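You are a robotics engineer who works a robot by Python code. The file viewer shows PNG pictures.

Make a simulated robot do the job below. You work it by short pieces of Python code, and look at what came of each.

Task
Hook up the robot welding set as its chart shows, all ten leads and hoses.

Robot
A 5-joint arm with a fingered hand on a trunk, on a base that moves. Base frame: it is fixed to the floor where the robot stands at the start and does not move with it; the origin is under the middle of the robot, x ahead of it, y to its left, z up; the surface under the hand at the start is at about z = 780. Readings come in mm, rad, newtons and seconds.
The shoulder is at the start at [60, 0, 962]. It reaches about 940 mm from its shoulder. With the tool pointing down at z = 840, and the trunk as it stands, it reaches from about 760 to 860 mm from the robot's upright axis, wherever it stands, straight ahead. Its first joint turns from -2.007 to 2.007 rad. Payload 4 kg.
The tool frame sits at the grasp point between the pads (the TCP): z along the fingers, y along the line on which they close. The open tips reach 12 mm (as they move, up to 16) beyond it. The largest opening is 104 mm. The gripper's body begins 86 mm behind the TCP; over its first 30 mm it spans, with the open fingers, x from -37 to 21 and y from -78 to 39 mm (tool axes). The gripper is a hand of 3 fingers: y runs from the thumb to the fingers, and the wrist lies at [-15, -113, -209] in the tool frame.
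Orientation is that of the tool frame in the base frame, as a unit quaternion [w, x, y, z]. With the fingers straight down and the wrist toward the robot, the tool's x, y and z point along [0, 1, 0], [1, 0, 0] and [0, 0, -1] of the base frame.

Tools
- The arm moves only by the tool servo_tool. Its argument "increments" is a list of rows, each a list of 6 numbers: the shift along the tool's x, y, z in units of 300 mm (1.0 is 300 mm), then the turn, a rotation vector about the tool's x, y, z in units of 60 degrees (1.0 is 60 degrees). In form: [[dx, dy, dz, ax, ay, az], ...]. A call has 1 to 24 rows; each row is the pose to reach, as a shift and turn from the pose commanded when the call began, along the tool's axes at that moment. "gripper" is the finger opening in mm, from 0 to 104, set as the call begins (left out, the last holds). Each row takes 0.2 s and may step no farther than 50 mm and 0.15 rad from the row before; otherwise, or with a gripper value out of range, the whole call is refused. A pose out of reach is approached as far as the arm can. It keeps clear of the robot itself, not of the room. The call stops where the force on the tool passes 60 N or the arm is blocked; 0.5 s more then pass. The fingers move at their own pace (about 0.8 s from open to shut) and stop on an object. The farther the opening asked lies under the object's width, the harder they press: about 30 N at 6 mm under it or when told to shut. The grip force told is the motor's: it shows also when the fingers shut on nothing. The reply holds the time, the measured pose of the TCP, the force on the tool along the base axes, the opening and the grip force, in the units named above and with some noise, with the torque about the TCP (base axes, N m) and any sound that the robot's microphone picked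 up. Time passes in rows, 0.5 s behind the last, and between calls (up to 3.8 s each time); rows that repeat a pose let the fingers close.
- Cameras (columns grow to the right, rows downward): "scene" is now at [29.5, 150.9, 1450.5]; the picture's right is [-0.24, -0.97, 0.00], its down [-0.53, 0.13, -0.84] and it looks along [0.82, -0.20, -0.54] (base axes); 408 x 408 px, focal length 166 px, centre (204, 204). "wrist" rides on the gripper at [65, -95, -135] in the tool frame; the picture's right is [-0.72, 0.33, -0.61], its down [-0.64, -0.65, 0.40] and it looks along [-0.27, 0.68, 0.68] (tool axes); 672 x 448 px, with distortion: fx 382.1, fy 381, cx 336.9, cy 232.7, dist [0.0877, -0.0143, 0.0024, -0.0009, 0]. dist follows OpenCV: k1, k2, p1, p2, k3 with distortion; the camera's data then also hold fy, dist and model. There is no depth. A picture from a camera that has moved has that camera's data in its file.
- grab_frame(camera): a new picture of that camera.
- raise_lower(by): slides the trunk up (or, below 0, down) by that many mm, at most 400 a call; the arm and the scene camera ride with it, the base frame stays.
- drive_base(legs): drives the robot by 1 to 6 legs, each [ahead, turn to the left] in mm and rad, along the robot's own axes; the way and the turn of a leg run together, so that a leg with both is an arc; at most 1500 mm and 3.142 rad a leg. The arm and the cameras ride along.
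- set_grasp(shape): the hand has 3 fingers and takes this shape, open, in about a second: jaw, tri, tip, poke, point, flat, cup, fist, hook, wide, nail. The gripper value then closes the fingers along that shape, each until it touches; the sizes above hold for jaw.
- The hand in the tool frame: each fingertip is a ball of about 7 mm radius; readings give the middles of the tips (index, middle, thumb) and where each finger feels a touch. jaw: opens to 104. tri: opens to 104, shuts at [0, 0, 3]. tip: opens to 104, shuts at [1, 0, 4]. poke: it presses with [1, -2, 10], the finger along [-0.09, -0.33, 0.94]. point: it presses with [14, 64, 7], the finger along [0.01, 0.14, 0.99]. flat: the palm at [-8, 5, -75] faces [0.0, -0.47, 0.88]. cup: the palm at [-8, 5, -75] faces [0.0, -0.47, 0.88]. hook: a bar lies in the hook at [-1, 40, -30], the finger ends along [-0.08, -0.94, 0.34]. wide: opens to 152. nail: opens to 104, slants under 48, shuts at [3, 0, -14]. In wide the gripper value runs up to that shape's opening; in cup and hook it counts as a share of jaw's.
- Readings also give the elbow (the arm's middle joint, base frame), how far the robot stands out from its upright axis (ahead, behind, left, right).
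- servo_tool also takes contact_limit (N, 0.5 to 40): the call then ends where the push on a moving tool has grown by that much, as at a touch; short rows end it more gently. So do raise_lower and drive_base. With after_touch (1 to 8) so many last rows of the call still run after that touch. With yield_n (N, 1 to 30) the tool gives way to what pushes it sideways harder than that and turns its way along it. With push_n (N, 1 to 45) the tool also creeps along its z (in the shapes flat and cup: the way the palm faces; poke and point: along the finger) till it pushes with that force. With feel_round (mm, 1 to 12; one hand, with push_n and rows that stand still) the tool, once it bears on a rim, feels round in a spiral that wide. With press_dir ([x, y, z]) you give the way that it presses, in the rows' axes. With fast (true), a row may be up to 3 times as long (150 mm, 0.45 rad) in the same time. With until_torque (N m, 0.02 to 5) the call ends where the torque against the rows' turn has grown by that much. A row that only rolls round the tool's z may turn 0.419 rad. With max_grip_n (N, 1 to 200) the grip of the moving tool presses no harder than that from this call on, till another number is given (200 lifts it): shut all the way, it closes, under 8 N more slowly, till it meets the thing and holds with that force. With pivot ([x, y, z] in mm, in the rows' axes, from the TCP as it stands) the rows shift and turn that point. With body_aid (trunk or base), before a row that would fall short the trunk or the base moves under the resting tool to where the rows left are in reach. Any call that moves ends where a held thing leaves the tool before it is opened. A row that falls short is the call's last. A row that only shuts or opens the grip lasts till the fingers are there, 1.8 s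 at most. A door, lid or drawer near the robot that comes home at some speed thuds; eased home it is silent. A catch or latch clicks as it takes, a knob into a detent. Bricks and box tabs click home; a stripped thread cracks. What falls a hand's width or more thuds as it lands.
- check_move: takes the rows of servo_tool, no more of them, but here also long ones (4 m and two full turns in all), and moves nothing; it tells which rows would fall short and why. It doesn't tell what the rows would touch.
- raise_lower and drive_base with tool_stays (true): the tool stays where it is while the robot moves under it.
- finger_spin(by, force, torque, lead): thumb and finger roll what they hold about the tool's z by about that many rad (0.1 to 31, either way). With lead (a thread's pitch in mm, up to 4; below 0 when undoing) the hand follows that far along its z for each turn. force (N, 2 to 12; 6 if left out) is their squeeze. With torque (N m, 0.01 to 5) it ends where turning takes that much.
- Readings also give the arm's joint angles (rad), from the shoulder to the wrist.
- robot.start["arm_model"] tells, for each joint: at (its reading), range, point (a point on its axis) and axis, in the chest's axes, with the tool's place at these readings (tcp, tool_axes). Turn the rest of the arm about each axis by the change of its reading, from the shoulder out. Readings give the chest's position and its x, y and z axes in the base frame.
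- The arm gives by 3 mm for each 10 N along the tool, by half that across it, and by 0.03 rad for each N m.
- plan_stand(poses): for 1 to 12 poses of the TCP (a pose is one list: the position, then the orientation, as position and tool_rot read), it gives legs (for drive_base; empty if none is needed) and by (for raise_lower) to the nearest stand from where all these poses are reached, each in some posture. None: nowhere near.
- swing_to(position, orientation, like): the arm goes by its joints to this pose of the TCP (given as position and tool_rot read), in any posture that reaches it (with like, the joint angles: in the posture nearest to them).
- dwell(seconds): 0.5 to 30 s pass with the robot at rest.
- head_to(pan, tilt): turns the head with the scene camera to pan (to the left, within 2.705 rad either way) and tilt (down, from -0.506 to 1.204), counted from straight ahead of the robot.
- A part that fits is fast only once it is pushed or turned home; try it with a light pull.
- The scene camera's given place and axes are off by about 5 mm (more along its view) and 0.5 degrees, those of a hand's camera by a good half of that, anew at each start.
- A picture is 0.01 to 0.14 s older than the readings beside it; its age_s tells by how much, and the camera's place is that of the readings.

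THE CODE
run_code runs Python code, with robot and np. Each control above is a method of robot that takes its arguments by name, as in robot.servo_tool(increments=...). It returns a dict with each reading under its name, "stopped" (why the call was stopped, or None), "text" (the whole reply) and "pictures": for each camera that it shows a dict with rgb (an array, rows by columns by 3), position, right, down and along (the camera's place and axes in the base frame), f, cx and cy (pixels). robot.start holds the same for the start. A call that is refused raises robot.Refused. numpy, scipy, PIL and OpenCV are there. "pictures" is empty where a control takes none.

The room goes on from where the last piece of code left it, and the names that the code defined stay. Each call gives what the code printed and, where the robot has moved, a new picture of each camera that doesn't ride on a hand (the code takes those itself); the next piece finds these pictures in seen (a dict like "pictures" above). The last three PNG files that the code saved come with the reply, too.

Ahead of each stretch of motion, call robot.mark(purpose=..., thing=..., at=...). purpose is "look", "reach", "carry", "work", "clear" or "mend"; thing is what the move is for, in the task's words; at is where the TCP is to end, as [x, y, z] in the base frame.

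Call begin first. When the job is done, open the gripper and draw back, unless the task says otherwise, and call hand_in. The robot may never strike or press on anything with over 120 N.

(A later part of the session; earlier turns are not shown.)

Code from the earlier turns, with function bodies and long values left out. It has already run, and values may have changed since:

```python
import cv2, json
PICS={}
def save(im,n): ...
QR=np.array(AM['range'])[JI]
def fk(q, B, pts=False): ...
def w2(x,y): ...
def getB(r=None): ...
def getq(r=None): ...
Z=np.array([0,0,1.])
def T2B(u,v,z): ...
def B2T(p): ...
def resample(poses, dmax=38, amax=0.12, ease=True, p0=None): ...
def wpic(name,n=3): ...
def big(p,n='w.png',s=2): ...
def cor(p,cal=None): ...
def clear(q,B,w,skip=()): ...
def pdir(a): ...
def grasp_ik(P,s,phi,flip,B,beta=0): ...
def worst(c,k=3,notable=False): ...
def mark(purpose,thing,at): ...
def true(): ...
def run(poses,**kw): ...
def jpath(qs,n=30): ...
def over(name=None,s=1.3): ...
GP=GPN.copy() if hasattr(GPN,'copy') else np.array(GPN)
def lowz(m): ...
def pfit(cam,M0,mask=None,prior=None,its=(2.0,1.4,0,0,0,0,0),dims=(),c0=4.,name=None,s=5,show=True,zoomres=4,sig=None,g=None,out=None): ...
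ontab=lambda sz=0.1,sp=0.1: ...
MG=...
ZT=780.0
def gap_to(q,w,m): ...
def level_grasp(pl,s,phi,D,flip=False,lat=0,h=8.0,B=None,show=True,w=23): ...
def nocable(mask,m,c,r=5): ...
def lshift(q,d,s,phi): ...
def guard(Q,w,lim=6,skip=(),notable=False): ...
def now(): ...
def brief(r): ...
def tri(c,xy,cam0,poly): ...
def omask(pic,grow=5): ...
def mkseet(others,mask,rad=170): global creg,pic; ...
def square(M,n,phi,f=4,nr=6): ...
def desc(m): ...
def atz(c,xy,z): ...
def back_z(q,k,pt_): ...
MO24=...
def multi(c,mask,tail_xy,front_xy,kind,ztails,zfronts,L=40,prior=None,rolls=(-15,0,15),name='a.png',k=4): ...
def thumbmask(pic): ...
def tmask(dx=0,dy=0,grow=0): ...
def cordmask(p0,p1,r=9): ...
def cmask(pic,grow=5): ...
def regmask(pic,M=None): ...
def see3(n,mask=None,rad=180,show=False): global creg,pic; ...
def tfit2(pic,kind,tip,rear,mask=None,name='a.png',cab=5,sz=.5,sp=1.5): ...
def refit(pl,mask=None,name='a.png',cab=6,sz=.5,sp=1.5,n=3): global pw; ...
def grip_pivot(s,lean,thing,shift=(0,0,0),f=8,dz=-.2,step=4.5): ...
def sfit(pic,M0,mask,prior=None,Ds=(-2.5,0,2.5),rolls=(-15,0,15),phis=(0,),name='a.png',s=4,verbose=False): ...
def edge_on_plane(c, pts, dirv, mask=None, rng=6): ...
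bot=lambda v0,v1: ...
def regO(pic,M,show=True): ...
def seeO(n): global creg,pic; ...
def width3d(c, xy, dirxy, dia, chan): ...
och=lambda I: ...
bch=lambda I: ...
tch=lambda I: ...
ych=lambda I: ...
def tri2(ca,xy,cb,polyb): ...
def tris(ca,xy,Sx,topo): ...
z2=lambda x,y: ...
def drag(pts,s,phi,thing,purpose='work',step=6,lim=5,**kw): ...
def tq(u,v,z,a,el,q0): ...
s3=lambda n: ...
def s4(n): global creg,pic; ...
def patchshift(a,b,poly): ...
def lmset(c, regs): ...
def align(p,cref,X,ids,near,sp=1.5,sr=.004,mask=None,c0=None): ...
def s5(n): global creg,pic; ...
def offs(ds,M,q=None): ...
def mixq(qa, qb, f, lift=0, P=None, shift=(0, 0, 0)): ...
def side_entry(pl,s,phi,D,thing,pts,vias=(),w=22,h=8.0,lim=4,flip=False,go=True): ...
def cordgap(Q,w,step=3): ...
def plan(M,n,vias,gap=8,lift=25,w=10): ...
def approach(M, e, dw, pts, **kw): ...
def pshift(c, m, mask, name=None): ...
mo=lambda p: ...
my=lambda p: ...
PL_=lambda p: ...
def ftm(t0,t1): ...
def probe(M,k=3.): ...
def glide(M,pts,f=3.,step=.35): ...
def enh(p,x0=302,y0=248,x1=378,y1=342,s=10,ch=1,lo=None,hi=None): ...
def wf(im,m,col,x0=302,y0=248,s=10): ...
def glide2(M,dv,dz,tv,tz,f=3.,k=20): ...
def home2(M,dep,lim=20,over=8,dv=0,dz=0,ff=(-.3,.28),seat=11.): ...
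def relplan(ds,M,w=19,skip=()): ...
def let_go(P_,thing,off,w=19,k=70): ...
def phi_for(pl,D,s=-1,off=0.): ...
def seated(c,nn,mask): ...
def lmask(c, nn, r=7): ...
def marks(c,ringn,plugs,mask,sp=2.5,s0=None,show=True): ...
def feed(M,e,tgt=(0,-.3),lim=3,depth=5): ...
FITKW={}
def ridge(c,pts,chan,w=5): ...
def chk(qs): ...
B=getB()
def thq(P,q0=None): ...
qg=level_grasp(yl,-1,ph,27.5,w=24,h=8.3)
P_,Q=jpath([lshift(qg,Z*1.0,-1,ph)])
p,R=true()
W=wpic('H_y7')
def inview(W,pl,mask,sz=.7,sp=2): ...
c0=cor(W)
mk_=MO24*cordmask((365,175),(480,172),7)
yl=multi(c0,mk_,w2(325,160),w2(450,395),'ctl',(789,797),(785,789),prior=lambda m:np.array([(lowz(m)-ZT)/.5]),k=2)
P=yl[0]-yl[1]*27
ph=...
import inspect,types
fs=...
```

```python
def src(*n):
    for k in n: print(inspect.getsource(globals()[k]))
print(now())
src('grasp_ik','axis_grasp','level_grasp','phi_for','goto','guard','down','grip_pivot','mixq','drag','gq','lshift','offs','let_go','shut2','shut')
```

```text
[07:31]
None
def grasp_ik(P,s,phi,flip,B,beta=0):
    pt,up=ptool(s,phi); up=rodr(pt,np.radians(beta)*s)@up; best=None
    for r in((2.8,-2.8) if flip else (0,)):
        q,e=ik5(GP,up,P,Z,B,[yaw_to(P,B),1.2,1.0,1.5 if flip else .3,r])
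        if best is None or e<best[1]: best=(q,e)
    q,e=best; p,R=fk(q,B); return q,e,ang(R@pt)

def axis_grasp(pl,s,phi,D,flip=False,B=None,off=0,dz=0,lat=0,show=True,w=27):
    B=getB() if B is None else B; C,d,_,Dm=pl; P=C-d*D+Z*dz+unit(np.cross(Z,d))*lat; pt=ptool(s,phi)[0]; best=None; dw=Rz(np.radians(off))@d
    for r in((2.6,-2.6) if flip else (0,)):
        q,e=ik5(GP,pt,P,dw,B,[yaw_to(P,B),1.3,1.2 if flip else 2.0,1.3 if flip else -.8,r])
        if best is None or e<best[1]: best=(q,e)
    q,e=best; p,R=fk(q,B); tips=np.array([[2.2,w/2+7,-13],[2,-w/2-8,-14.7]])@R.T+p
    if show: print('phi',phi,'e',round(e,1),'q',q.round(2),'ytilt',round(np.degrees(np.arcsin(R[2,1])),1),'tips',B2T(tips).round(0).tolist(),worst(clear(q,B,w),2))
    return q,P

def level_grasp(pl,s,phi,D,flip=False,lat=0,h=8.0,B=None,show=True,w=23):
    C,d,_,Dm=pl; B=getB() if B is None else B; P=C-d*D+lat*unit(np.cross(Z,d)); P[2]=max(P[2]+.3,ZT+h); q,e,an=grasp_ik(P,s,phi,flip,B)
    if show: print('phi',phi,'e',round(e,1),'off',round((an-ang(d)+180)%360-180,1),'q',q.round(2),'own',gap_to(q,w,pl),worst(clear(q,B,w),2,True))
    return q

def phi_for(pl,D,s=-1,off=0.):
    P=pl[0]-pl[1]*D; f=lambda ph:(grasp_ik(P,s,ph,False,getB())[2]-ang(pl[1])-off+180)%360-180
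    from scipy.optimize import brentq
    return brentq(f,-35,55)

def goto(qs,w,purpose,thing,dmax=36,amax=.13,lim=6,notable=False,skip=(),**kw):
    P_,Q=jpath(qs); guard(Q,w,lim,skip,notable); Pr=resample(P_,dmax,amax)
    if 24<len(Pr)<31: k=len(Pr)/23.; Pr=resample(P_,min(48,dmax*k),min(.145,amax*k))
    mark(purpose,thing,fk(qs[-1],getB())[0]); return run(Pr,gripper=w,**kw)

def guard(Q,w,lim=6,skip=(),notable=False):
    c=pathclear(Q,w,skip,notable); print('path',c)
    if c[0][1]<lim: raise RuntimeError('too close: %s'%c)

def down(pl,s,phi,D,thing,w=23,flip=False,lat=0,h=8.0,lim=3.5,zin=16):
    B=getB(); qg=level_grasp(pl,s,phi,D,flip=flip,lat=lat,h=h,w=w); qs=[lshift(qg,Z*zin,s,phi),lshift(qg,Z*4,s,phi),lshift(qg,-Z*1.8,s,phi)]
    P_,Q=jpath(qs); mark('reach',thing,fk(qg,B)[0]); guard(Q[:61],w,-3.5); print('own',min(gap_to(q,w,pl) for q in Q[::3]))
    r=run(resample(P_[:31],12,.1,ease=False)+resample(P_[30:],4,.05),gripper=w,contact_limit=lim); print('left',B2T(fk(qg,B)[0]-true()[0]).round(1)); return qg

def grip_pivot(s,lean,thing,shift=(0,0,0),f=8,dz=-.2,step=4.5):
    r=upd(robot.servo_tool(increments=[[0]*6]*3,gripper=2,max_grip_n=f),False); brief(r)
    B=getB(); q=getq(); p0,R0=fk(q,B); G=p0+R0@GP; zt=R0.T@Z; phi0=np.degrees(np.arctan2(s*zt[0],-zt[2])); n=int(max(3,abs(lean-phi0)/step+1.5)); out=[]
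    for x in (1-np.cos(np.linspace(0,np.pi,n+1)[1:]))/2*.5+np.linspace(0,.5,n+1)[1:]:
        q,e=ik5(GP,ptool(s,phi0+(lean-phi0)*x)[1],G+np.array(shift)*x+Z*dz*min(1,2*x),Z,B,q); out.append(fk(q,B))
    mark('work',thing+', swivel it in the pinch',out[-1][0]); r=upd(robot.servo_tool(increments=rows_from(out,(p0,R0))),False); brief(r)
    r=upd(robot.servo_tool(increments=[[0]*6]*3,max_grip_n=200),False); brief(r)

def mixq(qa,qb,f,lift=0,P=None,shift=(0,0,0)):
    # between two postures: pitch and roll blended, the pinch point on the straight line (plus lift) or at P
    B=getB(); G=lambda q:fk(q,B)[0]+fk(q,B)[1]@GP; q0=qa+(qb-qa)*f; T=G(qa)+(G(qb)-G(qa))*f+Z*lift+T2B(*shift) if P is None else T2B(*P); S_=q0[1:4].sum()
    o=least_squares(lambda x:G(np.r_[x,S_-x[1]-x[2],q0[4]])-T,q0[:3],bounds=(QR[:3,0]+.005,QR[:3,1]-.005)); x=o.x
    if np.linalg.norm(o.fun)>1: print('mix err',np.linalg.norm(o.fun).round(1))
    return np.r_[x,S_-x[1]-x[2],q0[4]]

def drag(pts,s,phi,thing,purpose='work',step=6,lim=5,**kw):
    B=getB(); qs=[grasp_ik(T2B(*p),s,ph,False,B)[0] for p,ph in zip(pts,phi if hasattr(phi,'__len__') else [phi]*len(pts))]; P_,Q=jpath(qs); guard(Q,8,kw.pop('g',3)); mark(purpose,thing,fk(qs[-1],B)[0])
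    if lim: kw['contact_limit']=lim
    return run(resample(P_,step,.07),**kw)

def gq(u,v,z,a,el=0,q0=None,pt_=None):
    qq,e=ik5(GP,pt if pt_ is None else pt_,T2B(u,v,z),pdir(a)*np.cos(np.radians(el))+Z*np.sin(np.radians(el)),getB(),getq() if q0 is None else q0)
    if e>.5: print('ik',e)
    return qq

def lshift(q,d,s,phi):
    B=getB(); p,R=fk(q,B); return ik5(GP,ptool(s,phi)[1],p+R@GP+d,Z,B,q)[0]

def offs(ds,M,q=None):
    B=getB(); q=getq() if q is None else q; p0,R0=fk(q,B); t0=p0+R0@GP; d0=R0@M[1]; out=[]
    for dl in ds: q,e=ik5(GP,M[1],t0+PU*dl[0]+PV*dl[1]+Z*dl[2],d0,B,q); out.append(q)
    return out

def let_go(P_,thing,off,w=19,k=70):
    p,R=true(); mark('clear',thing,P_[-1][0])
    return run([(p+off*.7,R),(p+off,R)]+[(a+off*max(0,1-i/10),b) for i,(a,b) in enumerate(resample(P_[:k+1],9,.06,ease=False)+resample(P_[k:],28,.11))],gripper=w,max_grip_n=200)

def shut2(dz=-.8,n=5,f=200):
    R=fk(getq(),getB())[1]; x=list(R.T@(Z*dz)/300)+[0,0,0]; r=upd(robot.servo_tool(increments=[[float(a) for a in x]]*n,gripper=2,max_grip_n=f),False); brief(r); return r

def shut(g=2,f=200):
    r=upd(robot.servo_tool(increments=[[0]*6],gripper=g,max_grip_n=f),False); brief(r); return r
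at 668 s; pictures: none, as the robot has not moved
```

```python
S=over('Sx1'); W=wpic('Wx1'); big(W,'w.png',2); save(cv2.resize(S['rgb'],None,fx=2.5,fy=2.5,interpolation=cv2.INTER_CUBIC),'s.png'); print(getq().round(2),B2T(true()[0]).round(0),getB()); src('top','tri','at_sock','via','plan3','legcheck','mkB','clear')
```

```text
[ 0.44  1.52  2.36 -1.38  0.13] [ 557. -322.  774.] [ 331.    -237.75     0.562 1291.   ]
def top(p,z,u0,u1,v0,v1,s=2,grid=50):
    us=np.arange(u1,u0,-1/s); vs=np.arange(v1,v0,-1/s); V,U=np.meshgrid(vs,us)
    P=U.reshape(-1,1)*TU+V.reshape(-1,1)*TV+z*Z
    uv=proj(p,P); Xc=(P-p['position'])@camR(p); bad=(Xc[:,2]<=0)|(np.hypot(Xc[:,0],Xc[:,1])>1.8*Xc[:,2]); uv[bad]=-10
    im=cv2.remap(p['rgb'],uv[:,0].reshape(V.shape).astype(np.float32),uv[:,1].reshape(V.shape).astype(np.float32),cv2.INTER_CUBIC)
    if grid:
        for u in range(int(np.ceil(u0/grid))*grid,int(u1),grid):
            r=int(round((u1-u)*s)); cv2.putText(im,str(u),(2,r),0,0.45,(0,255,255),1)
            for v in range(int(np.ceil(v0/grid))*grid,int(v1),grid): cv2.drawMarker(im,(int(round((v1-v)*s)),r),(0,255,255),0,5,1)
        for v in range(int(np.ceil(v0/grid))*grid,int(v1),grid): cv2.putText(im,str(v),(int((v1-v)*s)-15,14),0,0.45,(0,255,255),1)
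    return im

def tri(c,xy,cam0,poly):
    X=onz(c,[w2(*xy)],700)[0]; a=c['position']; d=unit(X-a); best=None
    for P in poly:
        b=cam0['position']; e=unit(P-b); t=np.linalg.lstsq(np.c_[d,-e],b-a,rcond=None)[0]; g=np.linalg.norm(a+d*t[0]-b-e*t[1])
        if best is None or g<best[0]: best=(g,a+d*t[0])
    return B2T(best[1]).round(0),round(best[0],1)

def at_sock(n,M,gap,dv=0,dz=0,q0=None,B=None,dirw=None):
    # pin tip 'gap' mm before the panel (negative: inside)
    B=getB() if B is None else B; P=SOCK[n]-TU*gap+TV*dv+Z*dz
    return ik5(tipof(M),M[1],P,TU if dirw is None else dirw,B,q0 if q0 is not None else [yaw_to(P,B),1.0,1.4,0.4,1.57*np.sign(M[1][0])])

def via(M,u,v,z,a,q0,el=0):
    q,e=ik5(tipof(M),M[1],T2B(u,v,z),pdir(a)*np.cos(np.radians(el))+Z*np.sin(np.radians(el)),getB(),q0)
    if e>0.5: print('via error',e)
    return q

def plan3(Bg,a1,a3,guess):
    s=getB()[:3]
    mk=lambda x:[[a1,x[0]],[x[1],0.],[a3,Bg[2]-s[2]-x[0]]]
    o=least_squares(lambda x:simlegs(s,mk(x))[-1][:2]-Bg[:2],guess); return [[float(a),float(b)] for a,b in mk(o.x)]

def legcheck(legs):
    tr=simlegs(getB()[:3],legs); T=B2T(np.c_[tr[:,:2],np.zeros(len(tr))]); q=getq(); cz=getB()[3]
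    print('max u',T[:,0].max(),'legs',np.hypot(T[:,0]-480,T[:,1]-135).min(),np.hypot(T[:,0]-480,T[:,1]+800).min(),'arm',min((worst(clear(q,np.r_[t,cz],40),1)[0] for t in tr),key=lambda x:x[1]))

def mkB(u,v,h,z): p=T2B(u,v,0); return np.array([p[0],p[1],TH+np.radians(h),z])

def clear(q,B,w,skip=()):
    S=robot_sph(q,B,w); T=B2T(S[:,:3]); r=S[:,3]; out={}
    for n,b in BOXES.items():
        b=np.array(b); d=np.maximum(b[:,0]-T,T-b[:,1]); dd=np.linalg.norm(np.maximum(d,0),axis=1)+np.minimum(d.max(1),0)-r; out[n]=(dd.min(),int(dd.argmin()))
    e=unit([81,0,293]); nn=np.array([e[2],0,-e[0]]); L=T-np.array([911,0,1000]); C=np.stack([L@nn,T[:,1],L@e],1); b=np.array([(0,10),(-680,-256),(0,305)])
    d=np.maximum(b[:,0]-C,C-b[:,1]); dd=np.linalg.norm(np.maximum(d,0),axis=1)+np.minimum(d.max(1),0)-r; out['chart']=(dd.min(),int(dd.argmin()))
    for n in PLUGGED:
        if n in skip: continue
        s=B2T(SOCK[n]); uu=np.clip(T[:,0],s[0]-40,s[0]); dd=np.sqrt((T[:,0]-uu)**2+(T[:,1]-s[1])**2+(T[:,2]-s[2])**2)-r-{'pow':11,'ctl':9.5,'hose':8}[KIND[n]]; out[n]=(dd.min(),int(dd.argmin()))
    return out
at 668 s; pictures: o2.png, w.png, s.png
```

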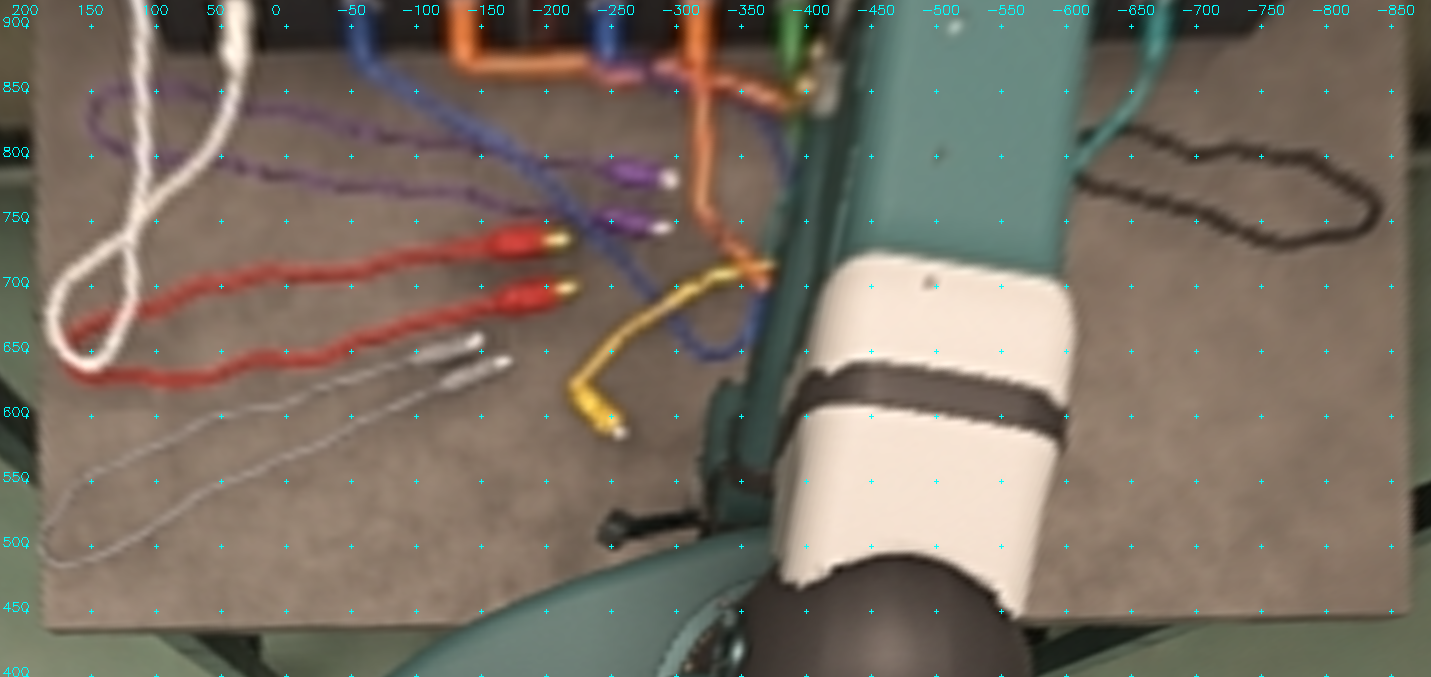

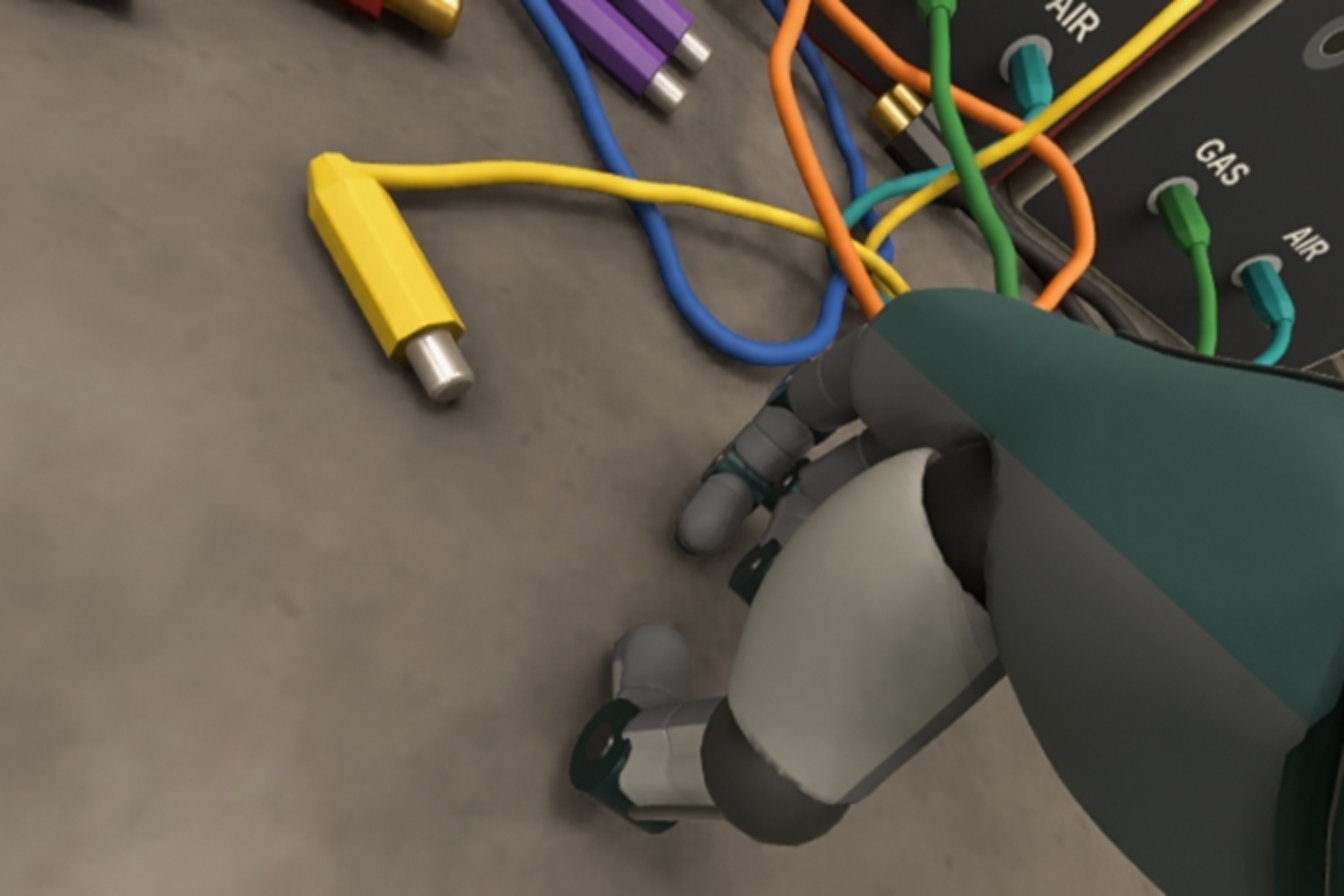

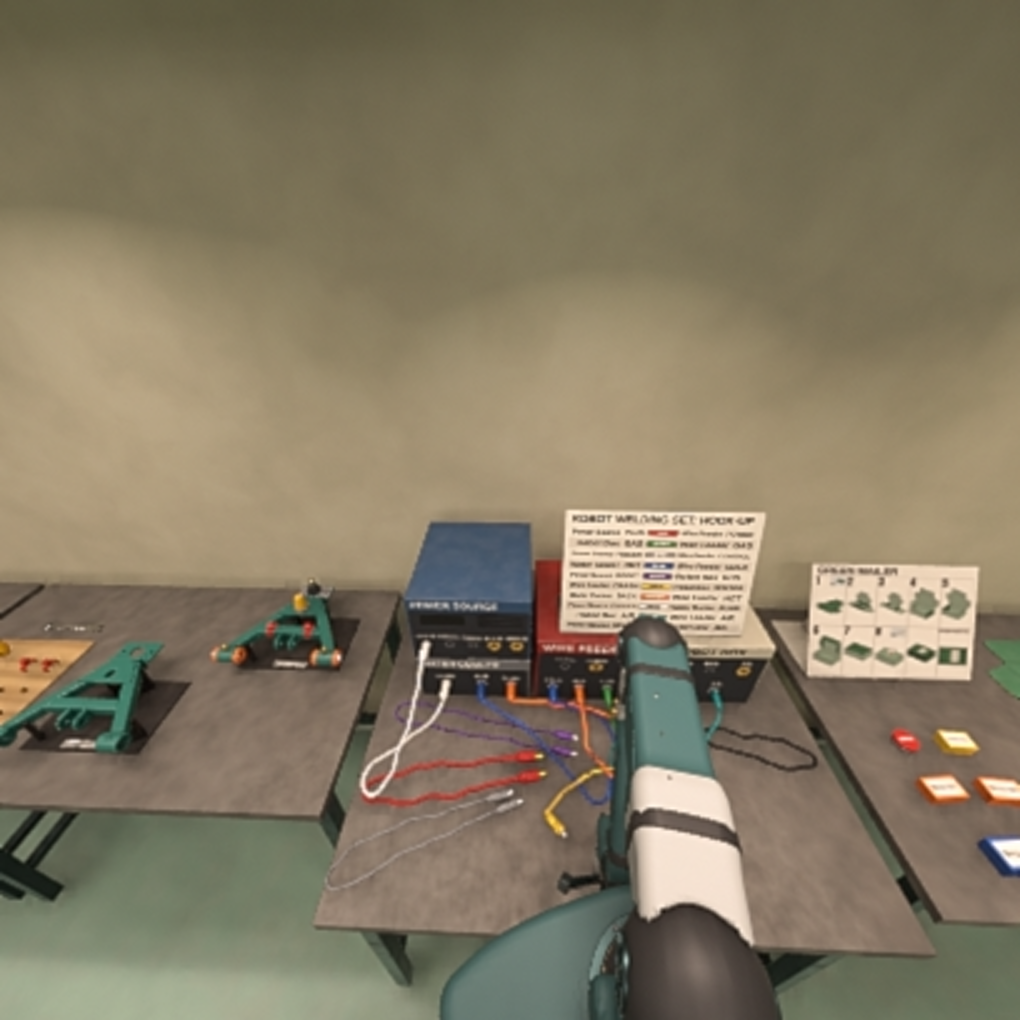

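```python
B=getB(); print(desc(yl), yl[3]); yl=inview(W,yl,MO24)
tail=yl[0]-yl[1]*46
for ph in (-25,-20,-15,-10,0,10):
    P=yl[0]-yl[1]*10; q,e,an=grasp_ik(P,-1,ph,False,B); print(ph,round(an,1),round(e,1),q.round(2),worst(clear(q,B,30),2))
p,R=true(); zt=R.T@Z; print('phi now',np.degrees(np.arctan2(-zt[0],-zt[2])),B2T(p+R@GP),GP)
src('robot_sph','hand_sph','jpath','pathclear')
```

```text
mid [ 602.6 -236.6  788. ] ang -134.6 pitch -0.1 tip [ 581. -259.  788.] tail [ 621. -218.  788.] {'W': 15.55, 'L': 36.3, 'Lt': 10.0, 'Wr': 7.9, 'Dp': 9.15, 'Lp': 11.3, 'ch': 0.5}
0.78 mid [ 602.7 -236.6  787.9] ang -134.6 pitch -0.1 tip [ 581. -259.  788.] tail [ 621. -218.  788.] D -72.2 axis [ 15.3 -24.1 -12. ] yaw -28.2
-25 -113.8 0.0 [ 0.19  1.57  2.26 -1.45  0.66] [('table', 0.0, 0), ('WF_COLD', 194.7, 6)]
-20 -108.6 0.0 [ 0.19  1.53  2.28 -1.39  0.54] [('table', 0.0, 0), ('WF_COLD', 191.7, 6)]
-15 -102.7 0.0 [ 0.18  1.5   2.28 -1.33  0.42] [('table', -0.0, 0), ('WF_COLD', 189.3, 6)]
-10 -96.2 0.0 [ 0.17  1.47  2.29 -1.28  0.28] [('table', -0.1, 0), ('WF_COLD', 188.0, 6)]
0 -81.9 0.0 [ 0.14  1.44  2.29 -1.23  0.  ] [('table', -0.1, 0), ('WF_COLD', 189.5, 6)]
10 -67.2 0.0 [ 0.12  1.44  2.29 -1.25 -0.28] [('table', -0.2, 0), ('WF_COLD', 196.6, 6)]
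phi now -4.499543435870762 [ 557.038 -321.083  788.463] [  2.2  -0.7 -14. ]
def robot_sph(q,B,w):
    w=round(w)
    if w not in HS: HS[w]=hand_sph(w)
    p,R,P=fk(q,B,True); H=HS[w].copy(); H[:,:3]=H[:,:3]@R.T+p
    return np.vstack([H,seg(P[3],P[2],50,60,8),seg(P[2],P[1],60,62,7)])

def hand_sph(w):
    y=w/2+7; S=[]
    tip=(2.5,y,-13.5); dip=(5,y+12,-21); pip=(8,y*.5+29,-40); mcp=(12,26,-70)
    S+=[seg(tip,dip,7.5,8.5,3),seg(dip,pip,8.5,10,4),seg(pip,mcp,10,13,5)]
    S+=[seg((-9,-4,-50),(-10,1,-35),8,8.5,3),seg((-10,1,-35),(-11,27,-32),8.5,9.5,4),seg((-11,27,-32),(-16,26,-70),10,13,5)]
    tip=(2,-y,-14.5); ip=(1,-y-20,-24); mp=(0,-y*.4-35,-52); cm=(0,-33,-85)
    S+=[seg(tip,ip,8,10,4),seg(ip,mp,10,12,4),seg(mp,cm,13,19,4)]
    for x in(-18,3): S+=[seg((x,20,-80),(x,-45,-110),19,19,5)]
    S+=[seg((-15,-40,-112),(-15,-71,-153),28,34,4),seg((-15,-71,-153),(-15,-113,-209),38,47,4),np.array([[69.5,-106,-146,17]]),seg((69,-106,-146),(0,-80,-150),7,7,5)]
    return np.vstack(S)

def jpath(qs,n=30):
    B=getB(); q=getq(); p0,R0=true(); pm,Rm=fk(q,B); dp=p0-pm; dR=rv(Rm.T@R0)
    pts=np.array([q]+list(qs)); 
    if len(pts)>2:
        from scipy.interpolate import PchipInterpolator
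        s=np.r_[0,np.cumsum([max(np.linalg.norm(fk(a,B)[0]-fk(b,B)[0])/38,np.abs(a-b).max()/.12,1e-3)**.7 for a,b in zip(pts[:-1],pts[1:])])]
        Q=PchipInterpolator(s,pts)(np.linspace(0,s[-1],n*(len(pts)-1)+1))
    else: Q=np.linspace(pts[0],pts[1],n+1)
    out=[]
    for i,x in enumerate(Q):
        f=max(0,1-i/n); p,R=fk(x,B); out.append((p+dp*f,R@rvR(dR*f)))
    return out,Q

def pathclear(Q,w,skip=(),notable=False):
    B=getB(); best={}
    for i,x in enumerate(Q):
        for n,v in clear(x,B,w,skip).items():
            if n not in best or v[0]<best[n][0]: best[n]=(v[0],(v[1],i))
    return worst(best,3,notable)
at 668 s; pictures: a.png
```

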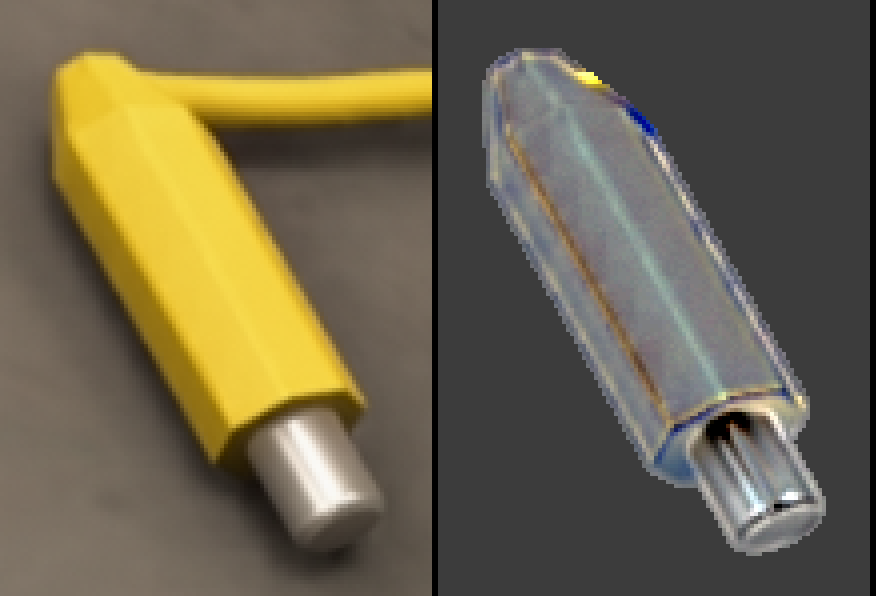

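```python
tl=B2T(yl[0]-yl[1]*46)[:2]
def arc(a,r,z=789.5): return (tl[0]+r*np.cos(np.radians(a)),tl[1]+r*np.sin(np.radians(a)),z)
pts=[(563,-293,792),arc(-131,66),arc(-128,46),arc(-117,39),arc(-105,38),arc(-95.5,38)]; phs=[-11,-17,-19,-19,-19,-19]
qs=[grasp_ik(T2B(*p),-1,ph,False,B)[0] for p,ph in zip(pts,phs)]
print([gap_to(q,30,yl) for q in qs]); chk(qs)
P_,Q=jpath(qs); guard(Q,30,-1)
mark('reach','yellow lead, second plug',fk(qs[-1],B)[0])
r=run(resample(P_[:61],14,.08,ease=False)+resample(P_[60:],6,.06),gripper=30,max_grip_n=200)
W=wpic('Wx2'); big(W,'w.png',2)
```

```text
[(30.3, 0), (12.4, 24), (1.4, 24), (-6.9, 24), (-13.7, 24), (-11.4, 25)]
every row is in reach
fingertips at the last pose, as now bent (base frame): [[685.0, -80.0, 789.0], [660.0, -99.0, 817.0], [645.0, -77.0, 789.0]]
path [('table', 1.6, (0, 116)), ('WF_COLD', 171.9, (6, 180)), ('WF_HOT', 173.3, (6, 180))]
t 671.5 stop None T [ 618.5 -253.4  776.3] F [ 0.1  0.3 -0.4] w 29.8 ff 0.1 q [ 0.23  1.48  2.26 -1.32  0.52]
at 672 s; pictures: scene, w.png
```

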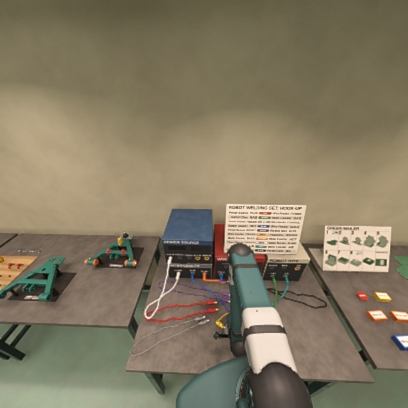

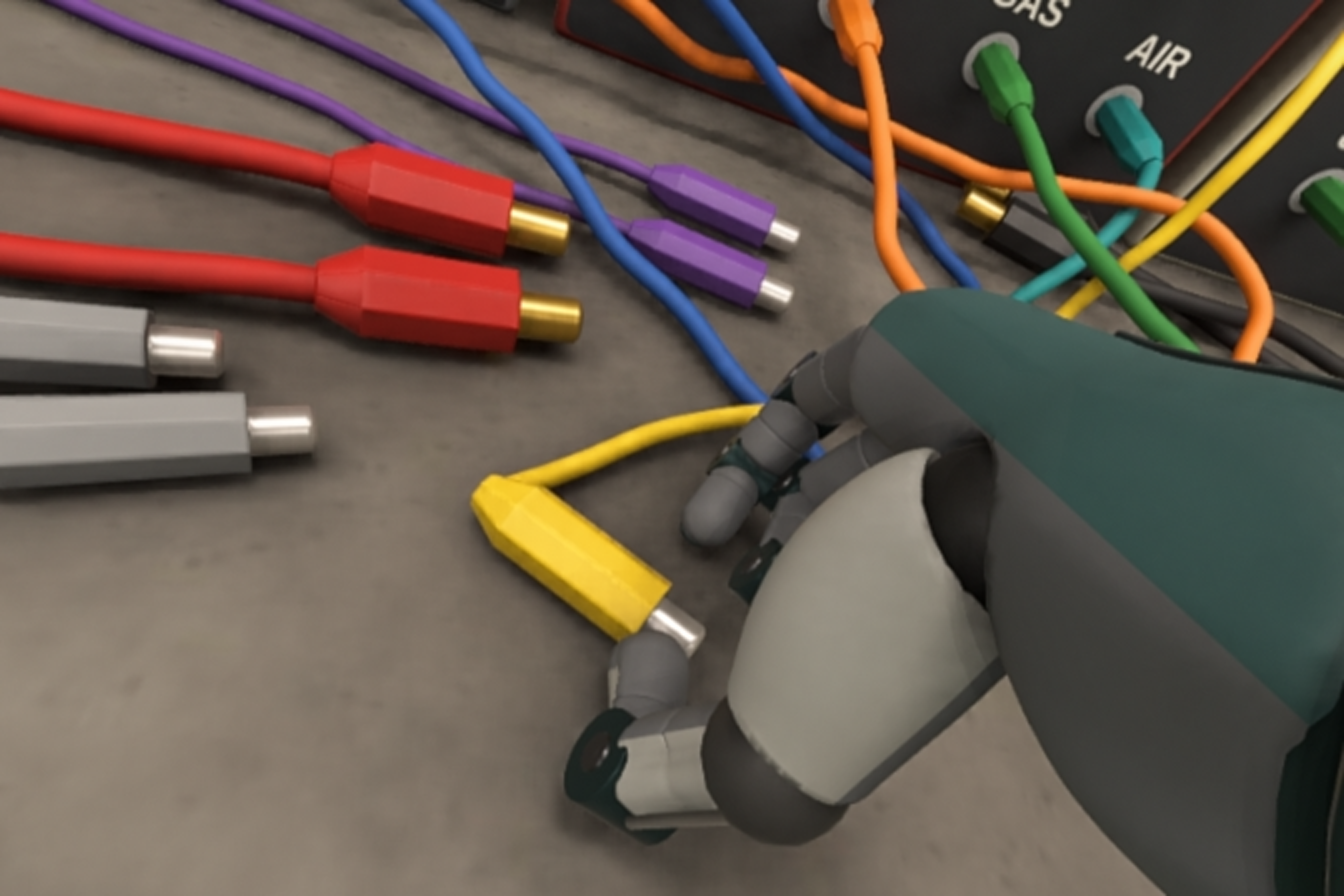

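```python
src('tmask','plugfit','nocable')
yl=tfit2(W,'ctl',(700,640),(482,495),mask=MO24); yl=inview(W,yl,nocable(MO24,yl,cor(W),5))
c=cor(W)
for xy in [(520,484),(560,472),(620,447),(680,425),(750,414)]: print(xy,[atz(c,xy,z) for z in (786,792,798)])
print(phi_for(yl,27.5))
```

```text
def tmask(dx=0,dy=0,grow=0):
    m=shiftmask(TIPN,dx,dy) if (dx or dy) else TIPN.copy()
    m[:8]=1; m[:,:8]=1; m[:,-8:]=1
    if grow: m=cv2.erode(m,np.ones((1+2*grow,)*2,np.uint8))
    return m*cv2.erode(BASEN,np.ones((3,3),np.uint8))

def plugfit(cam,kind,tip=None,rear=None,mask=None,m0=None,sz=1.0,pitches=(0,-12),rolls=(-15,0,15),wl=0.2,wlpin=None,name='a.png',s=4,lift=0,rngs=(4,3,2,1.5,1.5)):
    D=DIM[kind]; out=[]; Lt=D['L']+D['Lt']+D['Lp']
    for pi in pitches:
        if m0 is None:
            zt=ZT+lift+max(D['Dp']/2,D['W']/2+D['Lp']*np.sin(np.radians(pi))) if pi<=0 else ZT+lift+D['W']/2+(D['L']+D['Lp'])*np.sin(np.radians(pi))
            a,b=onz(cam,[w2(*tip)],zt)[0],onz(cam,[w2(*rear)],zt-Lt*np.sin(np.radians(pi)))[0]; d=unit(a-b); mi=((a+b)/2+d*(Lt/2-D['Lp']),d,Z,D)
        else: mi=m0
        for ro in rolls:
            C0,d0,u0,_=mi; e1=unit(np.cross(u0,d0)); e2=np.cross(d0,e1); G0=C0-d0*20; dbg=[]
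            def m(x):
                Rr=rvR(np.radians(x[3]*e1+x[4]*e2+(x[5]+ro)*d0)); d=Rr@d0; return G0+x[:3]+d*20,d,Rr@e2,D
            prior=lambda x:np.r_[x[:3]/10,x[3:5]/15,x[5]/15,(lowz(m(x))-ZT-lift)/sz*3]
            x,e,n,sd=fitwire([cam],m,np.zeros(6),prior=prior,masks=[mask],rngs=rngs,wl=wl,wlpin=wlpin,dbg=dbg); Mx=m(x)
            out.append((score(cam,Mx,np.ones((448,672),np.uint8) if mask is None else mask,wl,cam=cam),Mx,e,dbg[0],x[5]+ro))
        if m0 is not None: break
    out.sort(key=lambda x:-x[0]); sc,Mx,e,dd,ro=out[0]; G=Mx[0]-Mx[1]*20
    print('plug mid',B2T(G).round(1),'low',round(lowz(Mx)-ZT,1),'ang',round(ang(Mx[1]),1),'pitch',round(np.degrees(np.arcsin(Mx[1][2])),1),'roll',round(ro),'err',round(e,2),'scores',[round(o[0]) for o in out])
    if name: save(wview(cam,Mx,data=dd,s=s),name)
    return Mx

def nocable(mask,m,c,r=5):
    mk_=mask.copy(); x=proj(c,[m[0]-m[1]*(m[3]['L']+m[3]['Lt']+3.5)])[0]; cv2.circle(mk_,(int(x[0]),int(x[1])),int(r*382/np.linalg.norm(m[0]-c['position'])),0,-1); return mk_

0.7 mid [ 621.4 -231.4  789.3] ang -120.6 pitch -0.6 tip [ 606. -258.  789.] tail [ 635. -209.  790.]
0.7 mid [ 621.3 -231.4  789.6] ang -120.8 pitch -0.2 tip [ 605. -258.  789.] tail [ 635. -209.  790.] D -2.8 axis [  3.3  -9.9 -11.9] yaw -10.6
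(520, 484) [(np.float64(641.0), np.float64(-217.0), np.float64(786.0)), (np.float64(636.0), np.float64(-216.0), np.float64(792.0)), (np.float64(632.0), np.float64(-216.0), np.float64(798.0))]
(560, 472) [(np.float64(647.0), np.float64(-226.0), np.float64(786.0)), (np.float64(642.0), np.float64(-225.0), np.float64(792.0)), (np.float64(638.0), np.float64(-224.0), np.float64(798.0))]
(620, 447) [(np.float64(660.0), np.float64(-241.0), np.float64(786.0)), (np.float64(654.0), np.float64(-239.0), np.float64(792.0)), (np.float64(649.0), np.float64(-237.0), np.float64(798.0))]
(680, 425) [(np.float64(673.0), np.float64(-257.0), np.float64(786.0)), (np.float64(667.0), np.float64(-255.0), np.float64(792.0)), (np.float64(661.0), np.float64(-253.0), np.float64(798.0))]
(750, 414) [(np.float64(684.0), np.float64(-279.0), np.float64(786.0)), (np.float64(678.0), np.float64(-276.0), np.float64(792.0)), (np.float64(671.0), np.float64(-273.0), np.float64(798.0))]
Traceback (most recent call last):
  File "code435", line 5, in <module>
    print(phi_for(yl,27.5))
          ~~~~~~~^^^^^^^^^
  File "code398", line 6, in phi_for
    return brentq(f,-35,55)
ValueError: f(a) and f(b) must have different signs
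at 672 s; pictures: a.png
```

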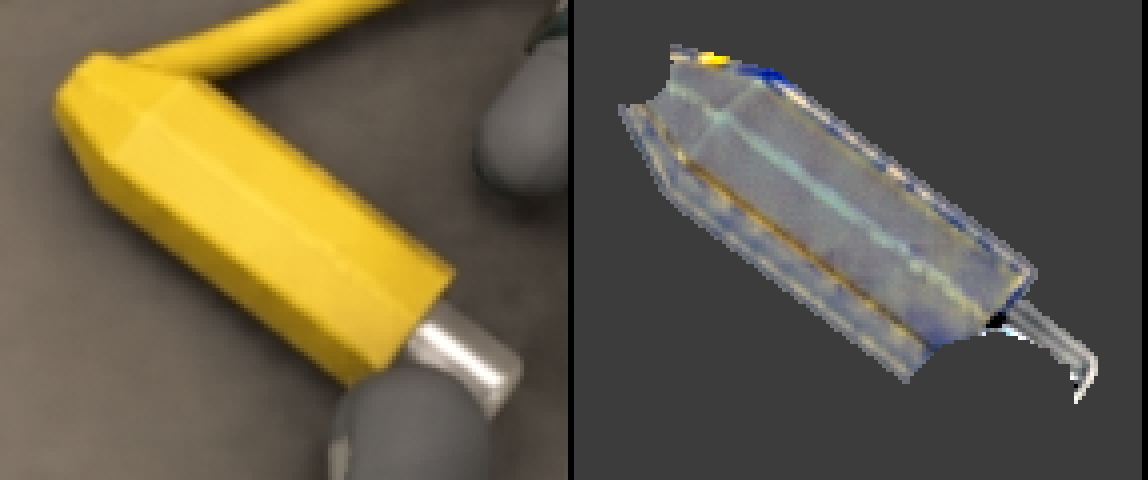

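```python
p,R=true(); g0=B2T(p+R@GP); print(g0)
pts=[(g0[0]+4,g0[1]-2.6,789.2),(g0[0]+12.5,g0[1]-6,789.2)]
r=drag(pts,-1,[-19,-18.5],'yellow lead, second plug',purpose='reach',step=4,lim=None,g=-1)
W=wpic('Wx3'); big(W,'w.png',2)
g=(yl[0]+T2B(10,-3,0),pdir(-108),yl[2],yl[3]); yl=inview(W,g,nocable(MO24,g,cor(W),5))
```

```text
[ 617.562 -255.788  791.153]
path [('table', 0.9, (0, 42)), ('WF_COLD', 165.2, (6, 60)), ('WF_HOT', 165.2, (6, 60))]
t 672.9 stop None T [ 631.4 -259.8  773.1] F [ 0.4 -0.6 -0.1] w 30.2 ff 0.0 q [ 0.25  1.47  2.23 -1.27  0.51]
2.15 mid [ 629.3 -231.3  789.6] ang -108.4 pitch 0.1 tip [ 619. -261.  790.] tail [ 637. -207.  790.] D -9.3 axis [  2.4 -12.1 -16.2] yaw 2.3
at 673 s; pictures: scene, w.png, a.png
```

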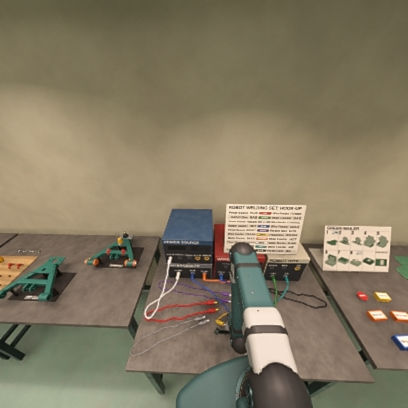

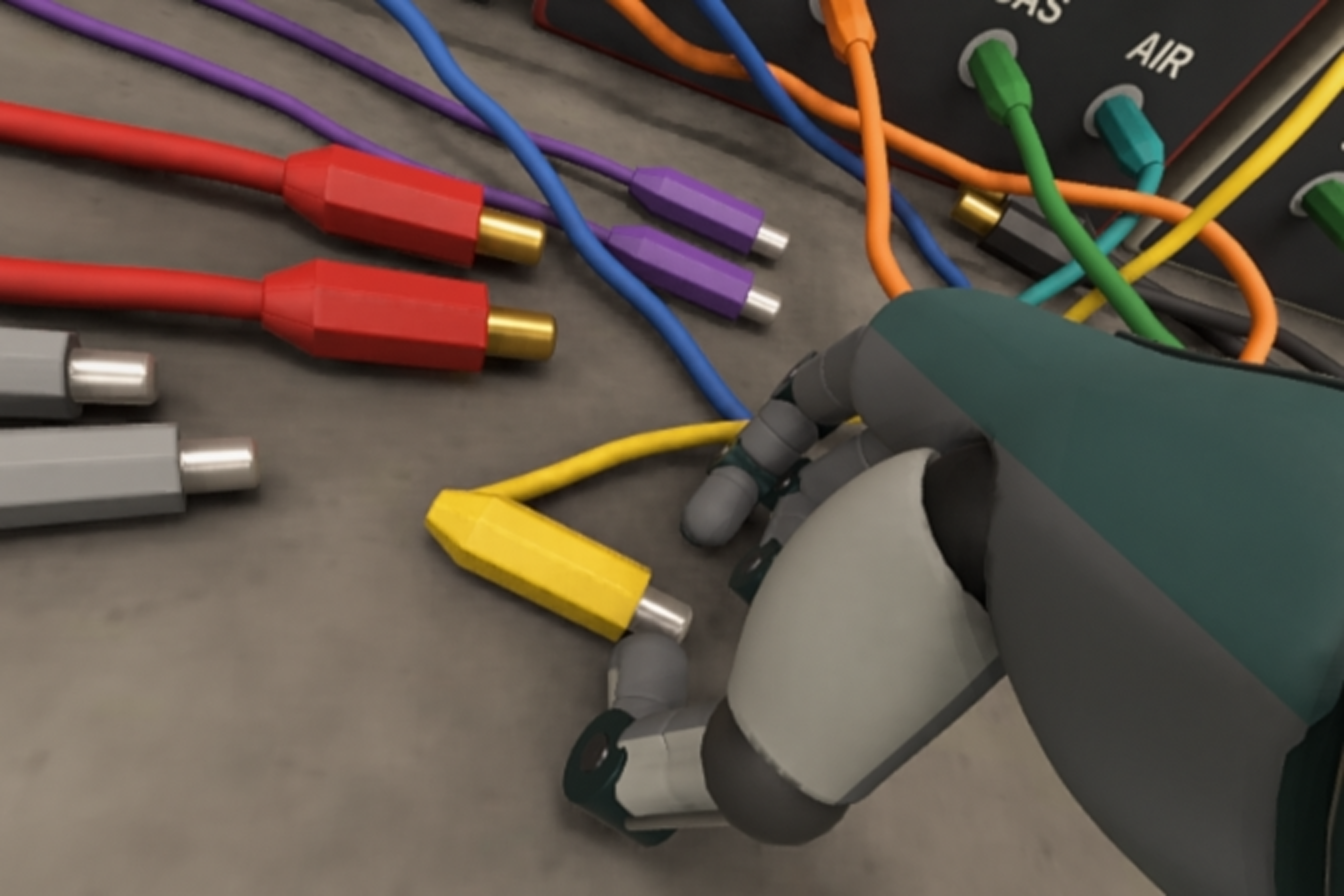

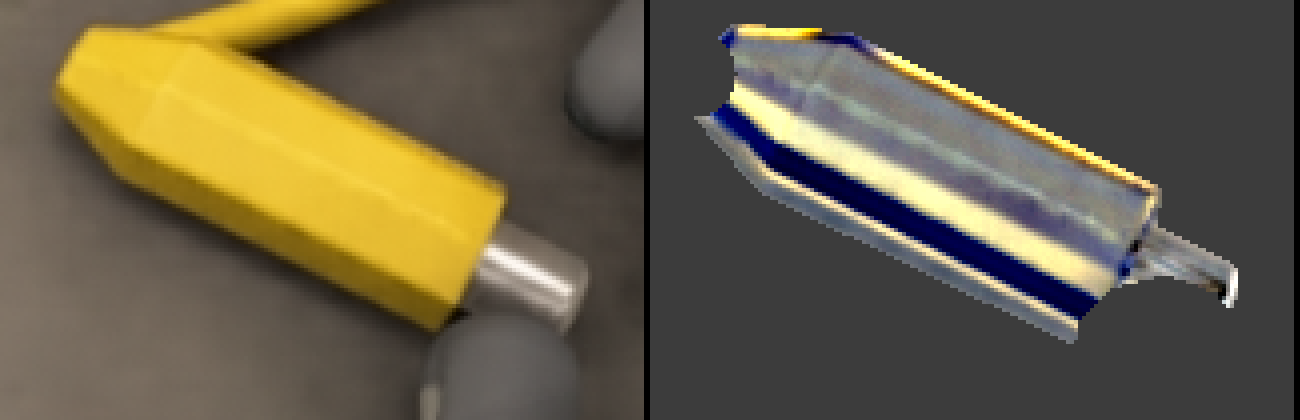

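```python
yl=tfit2(W,'ctl',(688,625),(432,505),mask=MO24); yl=inview(W,yl,nocable(MO24,yl,cor(W),5))
c=cor(W)
for xy in [(500,495),(560,476),(620,450),(680,436),(740,431)]: print(xy,[np.array(atz(c,xy,z)).tolist() for z in (786,792,798)])
ph=phi_for(yl,27.5); print(ph); qg=level_grasp(yl,-1,ph,27.5)
```

```text
0.62 mid [ 630.9 -231.9  788.6] ang -108.1 pitch -0.3 tip [ 621. -262.  788.] tail [ 639. -207.  789.]
0.62 mid [ 630.8 -231.9  788.7] ang -108.2 pitch -0.1 tip [ 621. -262.  789.] tail [ 639. -207.  789.] D -9.3 axis [  2.1 -10.3 -15.1] yaw 2.4
(500, 495) [[647.0, -220.0, 786.0], [643.0, -219.0, 792.0], [639.0, -219.0, 798.0]]
(560, 476) [[656.0, -233.0, 786.0], [652.0, -231.0, 792.0], [647.0, -230.0, 798.0]]
(620, 450) [[669.0, -247.0, 786.0], [663.0, -245.0, 792.0], [658.0, -243.0, 798.0]]
(680, 436) [[678.0, -263.0, 786.0], [673.0, -261.0, 792.0], [667.0, -258.0, 798.0]]
(740, 431) [[686.0, -281.0, 786.0], [680.0, -278.0, 792.0], [674.0, -275.0, 798.0]]
-22.119794767353884
phi -22.119794767353884 e 0.0 off 0.0 q [ 0.14  1.48  2.21 -1.29  0.59] own (-1.0, 14) [('WF_COLD', 155.6, 6), ('WF_HOT', 168.6, 6)]
at 673 s; pictures: a.png
```

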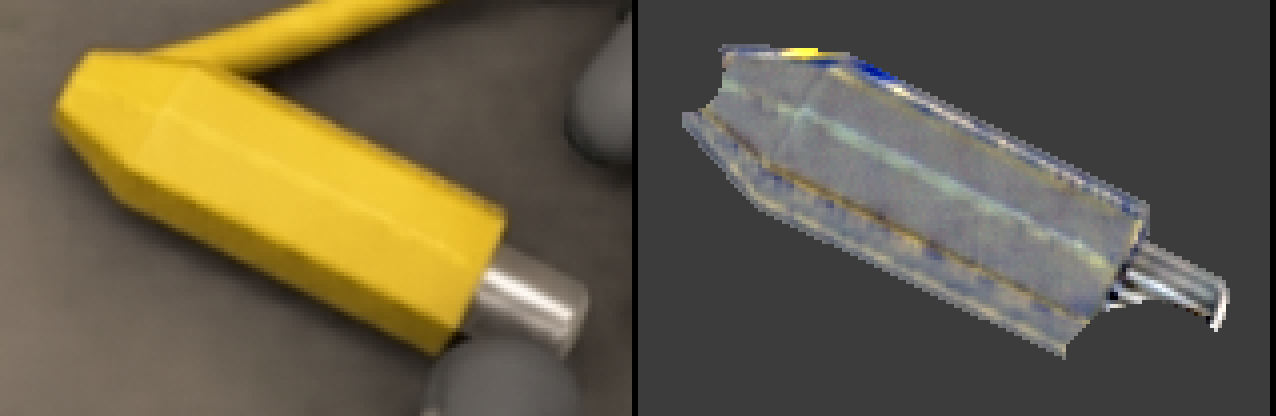

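```python
q1=level_grasp(yl,-1,-19,-2,h=9.2,lat=1.5); q2=level_grasp(yl,-1,-19.5,12,h=9); q3=level_grasp(yl,-1,-20,27.5,h=8.2)
P_,Q=jpath([q1,q2,q3]); guard(Q,24,-1); mark('reach','yellow lead, second plug',fk(q3,B)[0])
r=run(resample(P_[:31],5,.06,ease=False),gripper=30); r=run(resample(jpath([q2,q3])[0],6,.06),gripper=22)
W=wpic('Wx4'); big(W,'w.png',2); yl2=inview(W,yl,nocable(MO24,yl,cor(W),5))
```

```text
phi -19 e 0.0 off -1.5 q [ 0.22  1.47  2.24 -1.29  0.52] own (1.6, 24) [('WF_COLD', 165.0, 6), ('WF_HOT', 167.7, 6)]
phi -19.5 e 0.0 off 0.3 q [ 0.18  1.47  2.23 -1.28  0.53] own (2.0, 24) [('WF_COLD', 160.2, 6), ('WF_HOT', 168.2, 6)]
phi -20 e 0.0 off 2.3 q [ 0.14  1.46  2.21 -1.26  0.54] own (-0.1, 14) [('WF_COLD', 154.7, 6), ('WF_HOT', 168.6, 6)]
path [('table', 1.1, (0, 72)), ('WF_COLD', 154.5, (6, 90)), ('WF_HOT', 161.0, (6, 0))]
t 674.1 stop None T [ 626.1 -248.9  775. ] F [-0.8 -0.1  0.2] w 30.8 ff 0.1 q [ 0.21  1.47  2.24 -1.28  0.52]
t 675.7 stop None T [ 634.4 -223.4  776.5] F [0.6 0.2 0.8] w 22.7 ff 0.1 q [ 0.14  1.46  2.22 -1.26  0.55]
2.06 mid [ 631.6 -233.6  787.2] ang -107.4 pitch -0.1 tip [ 622. -263.  787.] tail [ 639. -209.  787.] D 28.5 axis [  1.1   1.3 -11.2] yaw -1.5
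at 676 s; pictures: scene, w.png, a.png
```

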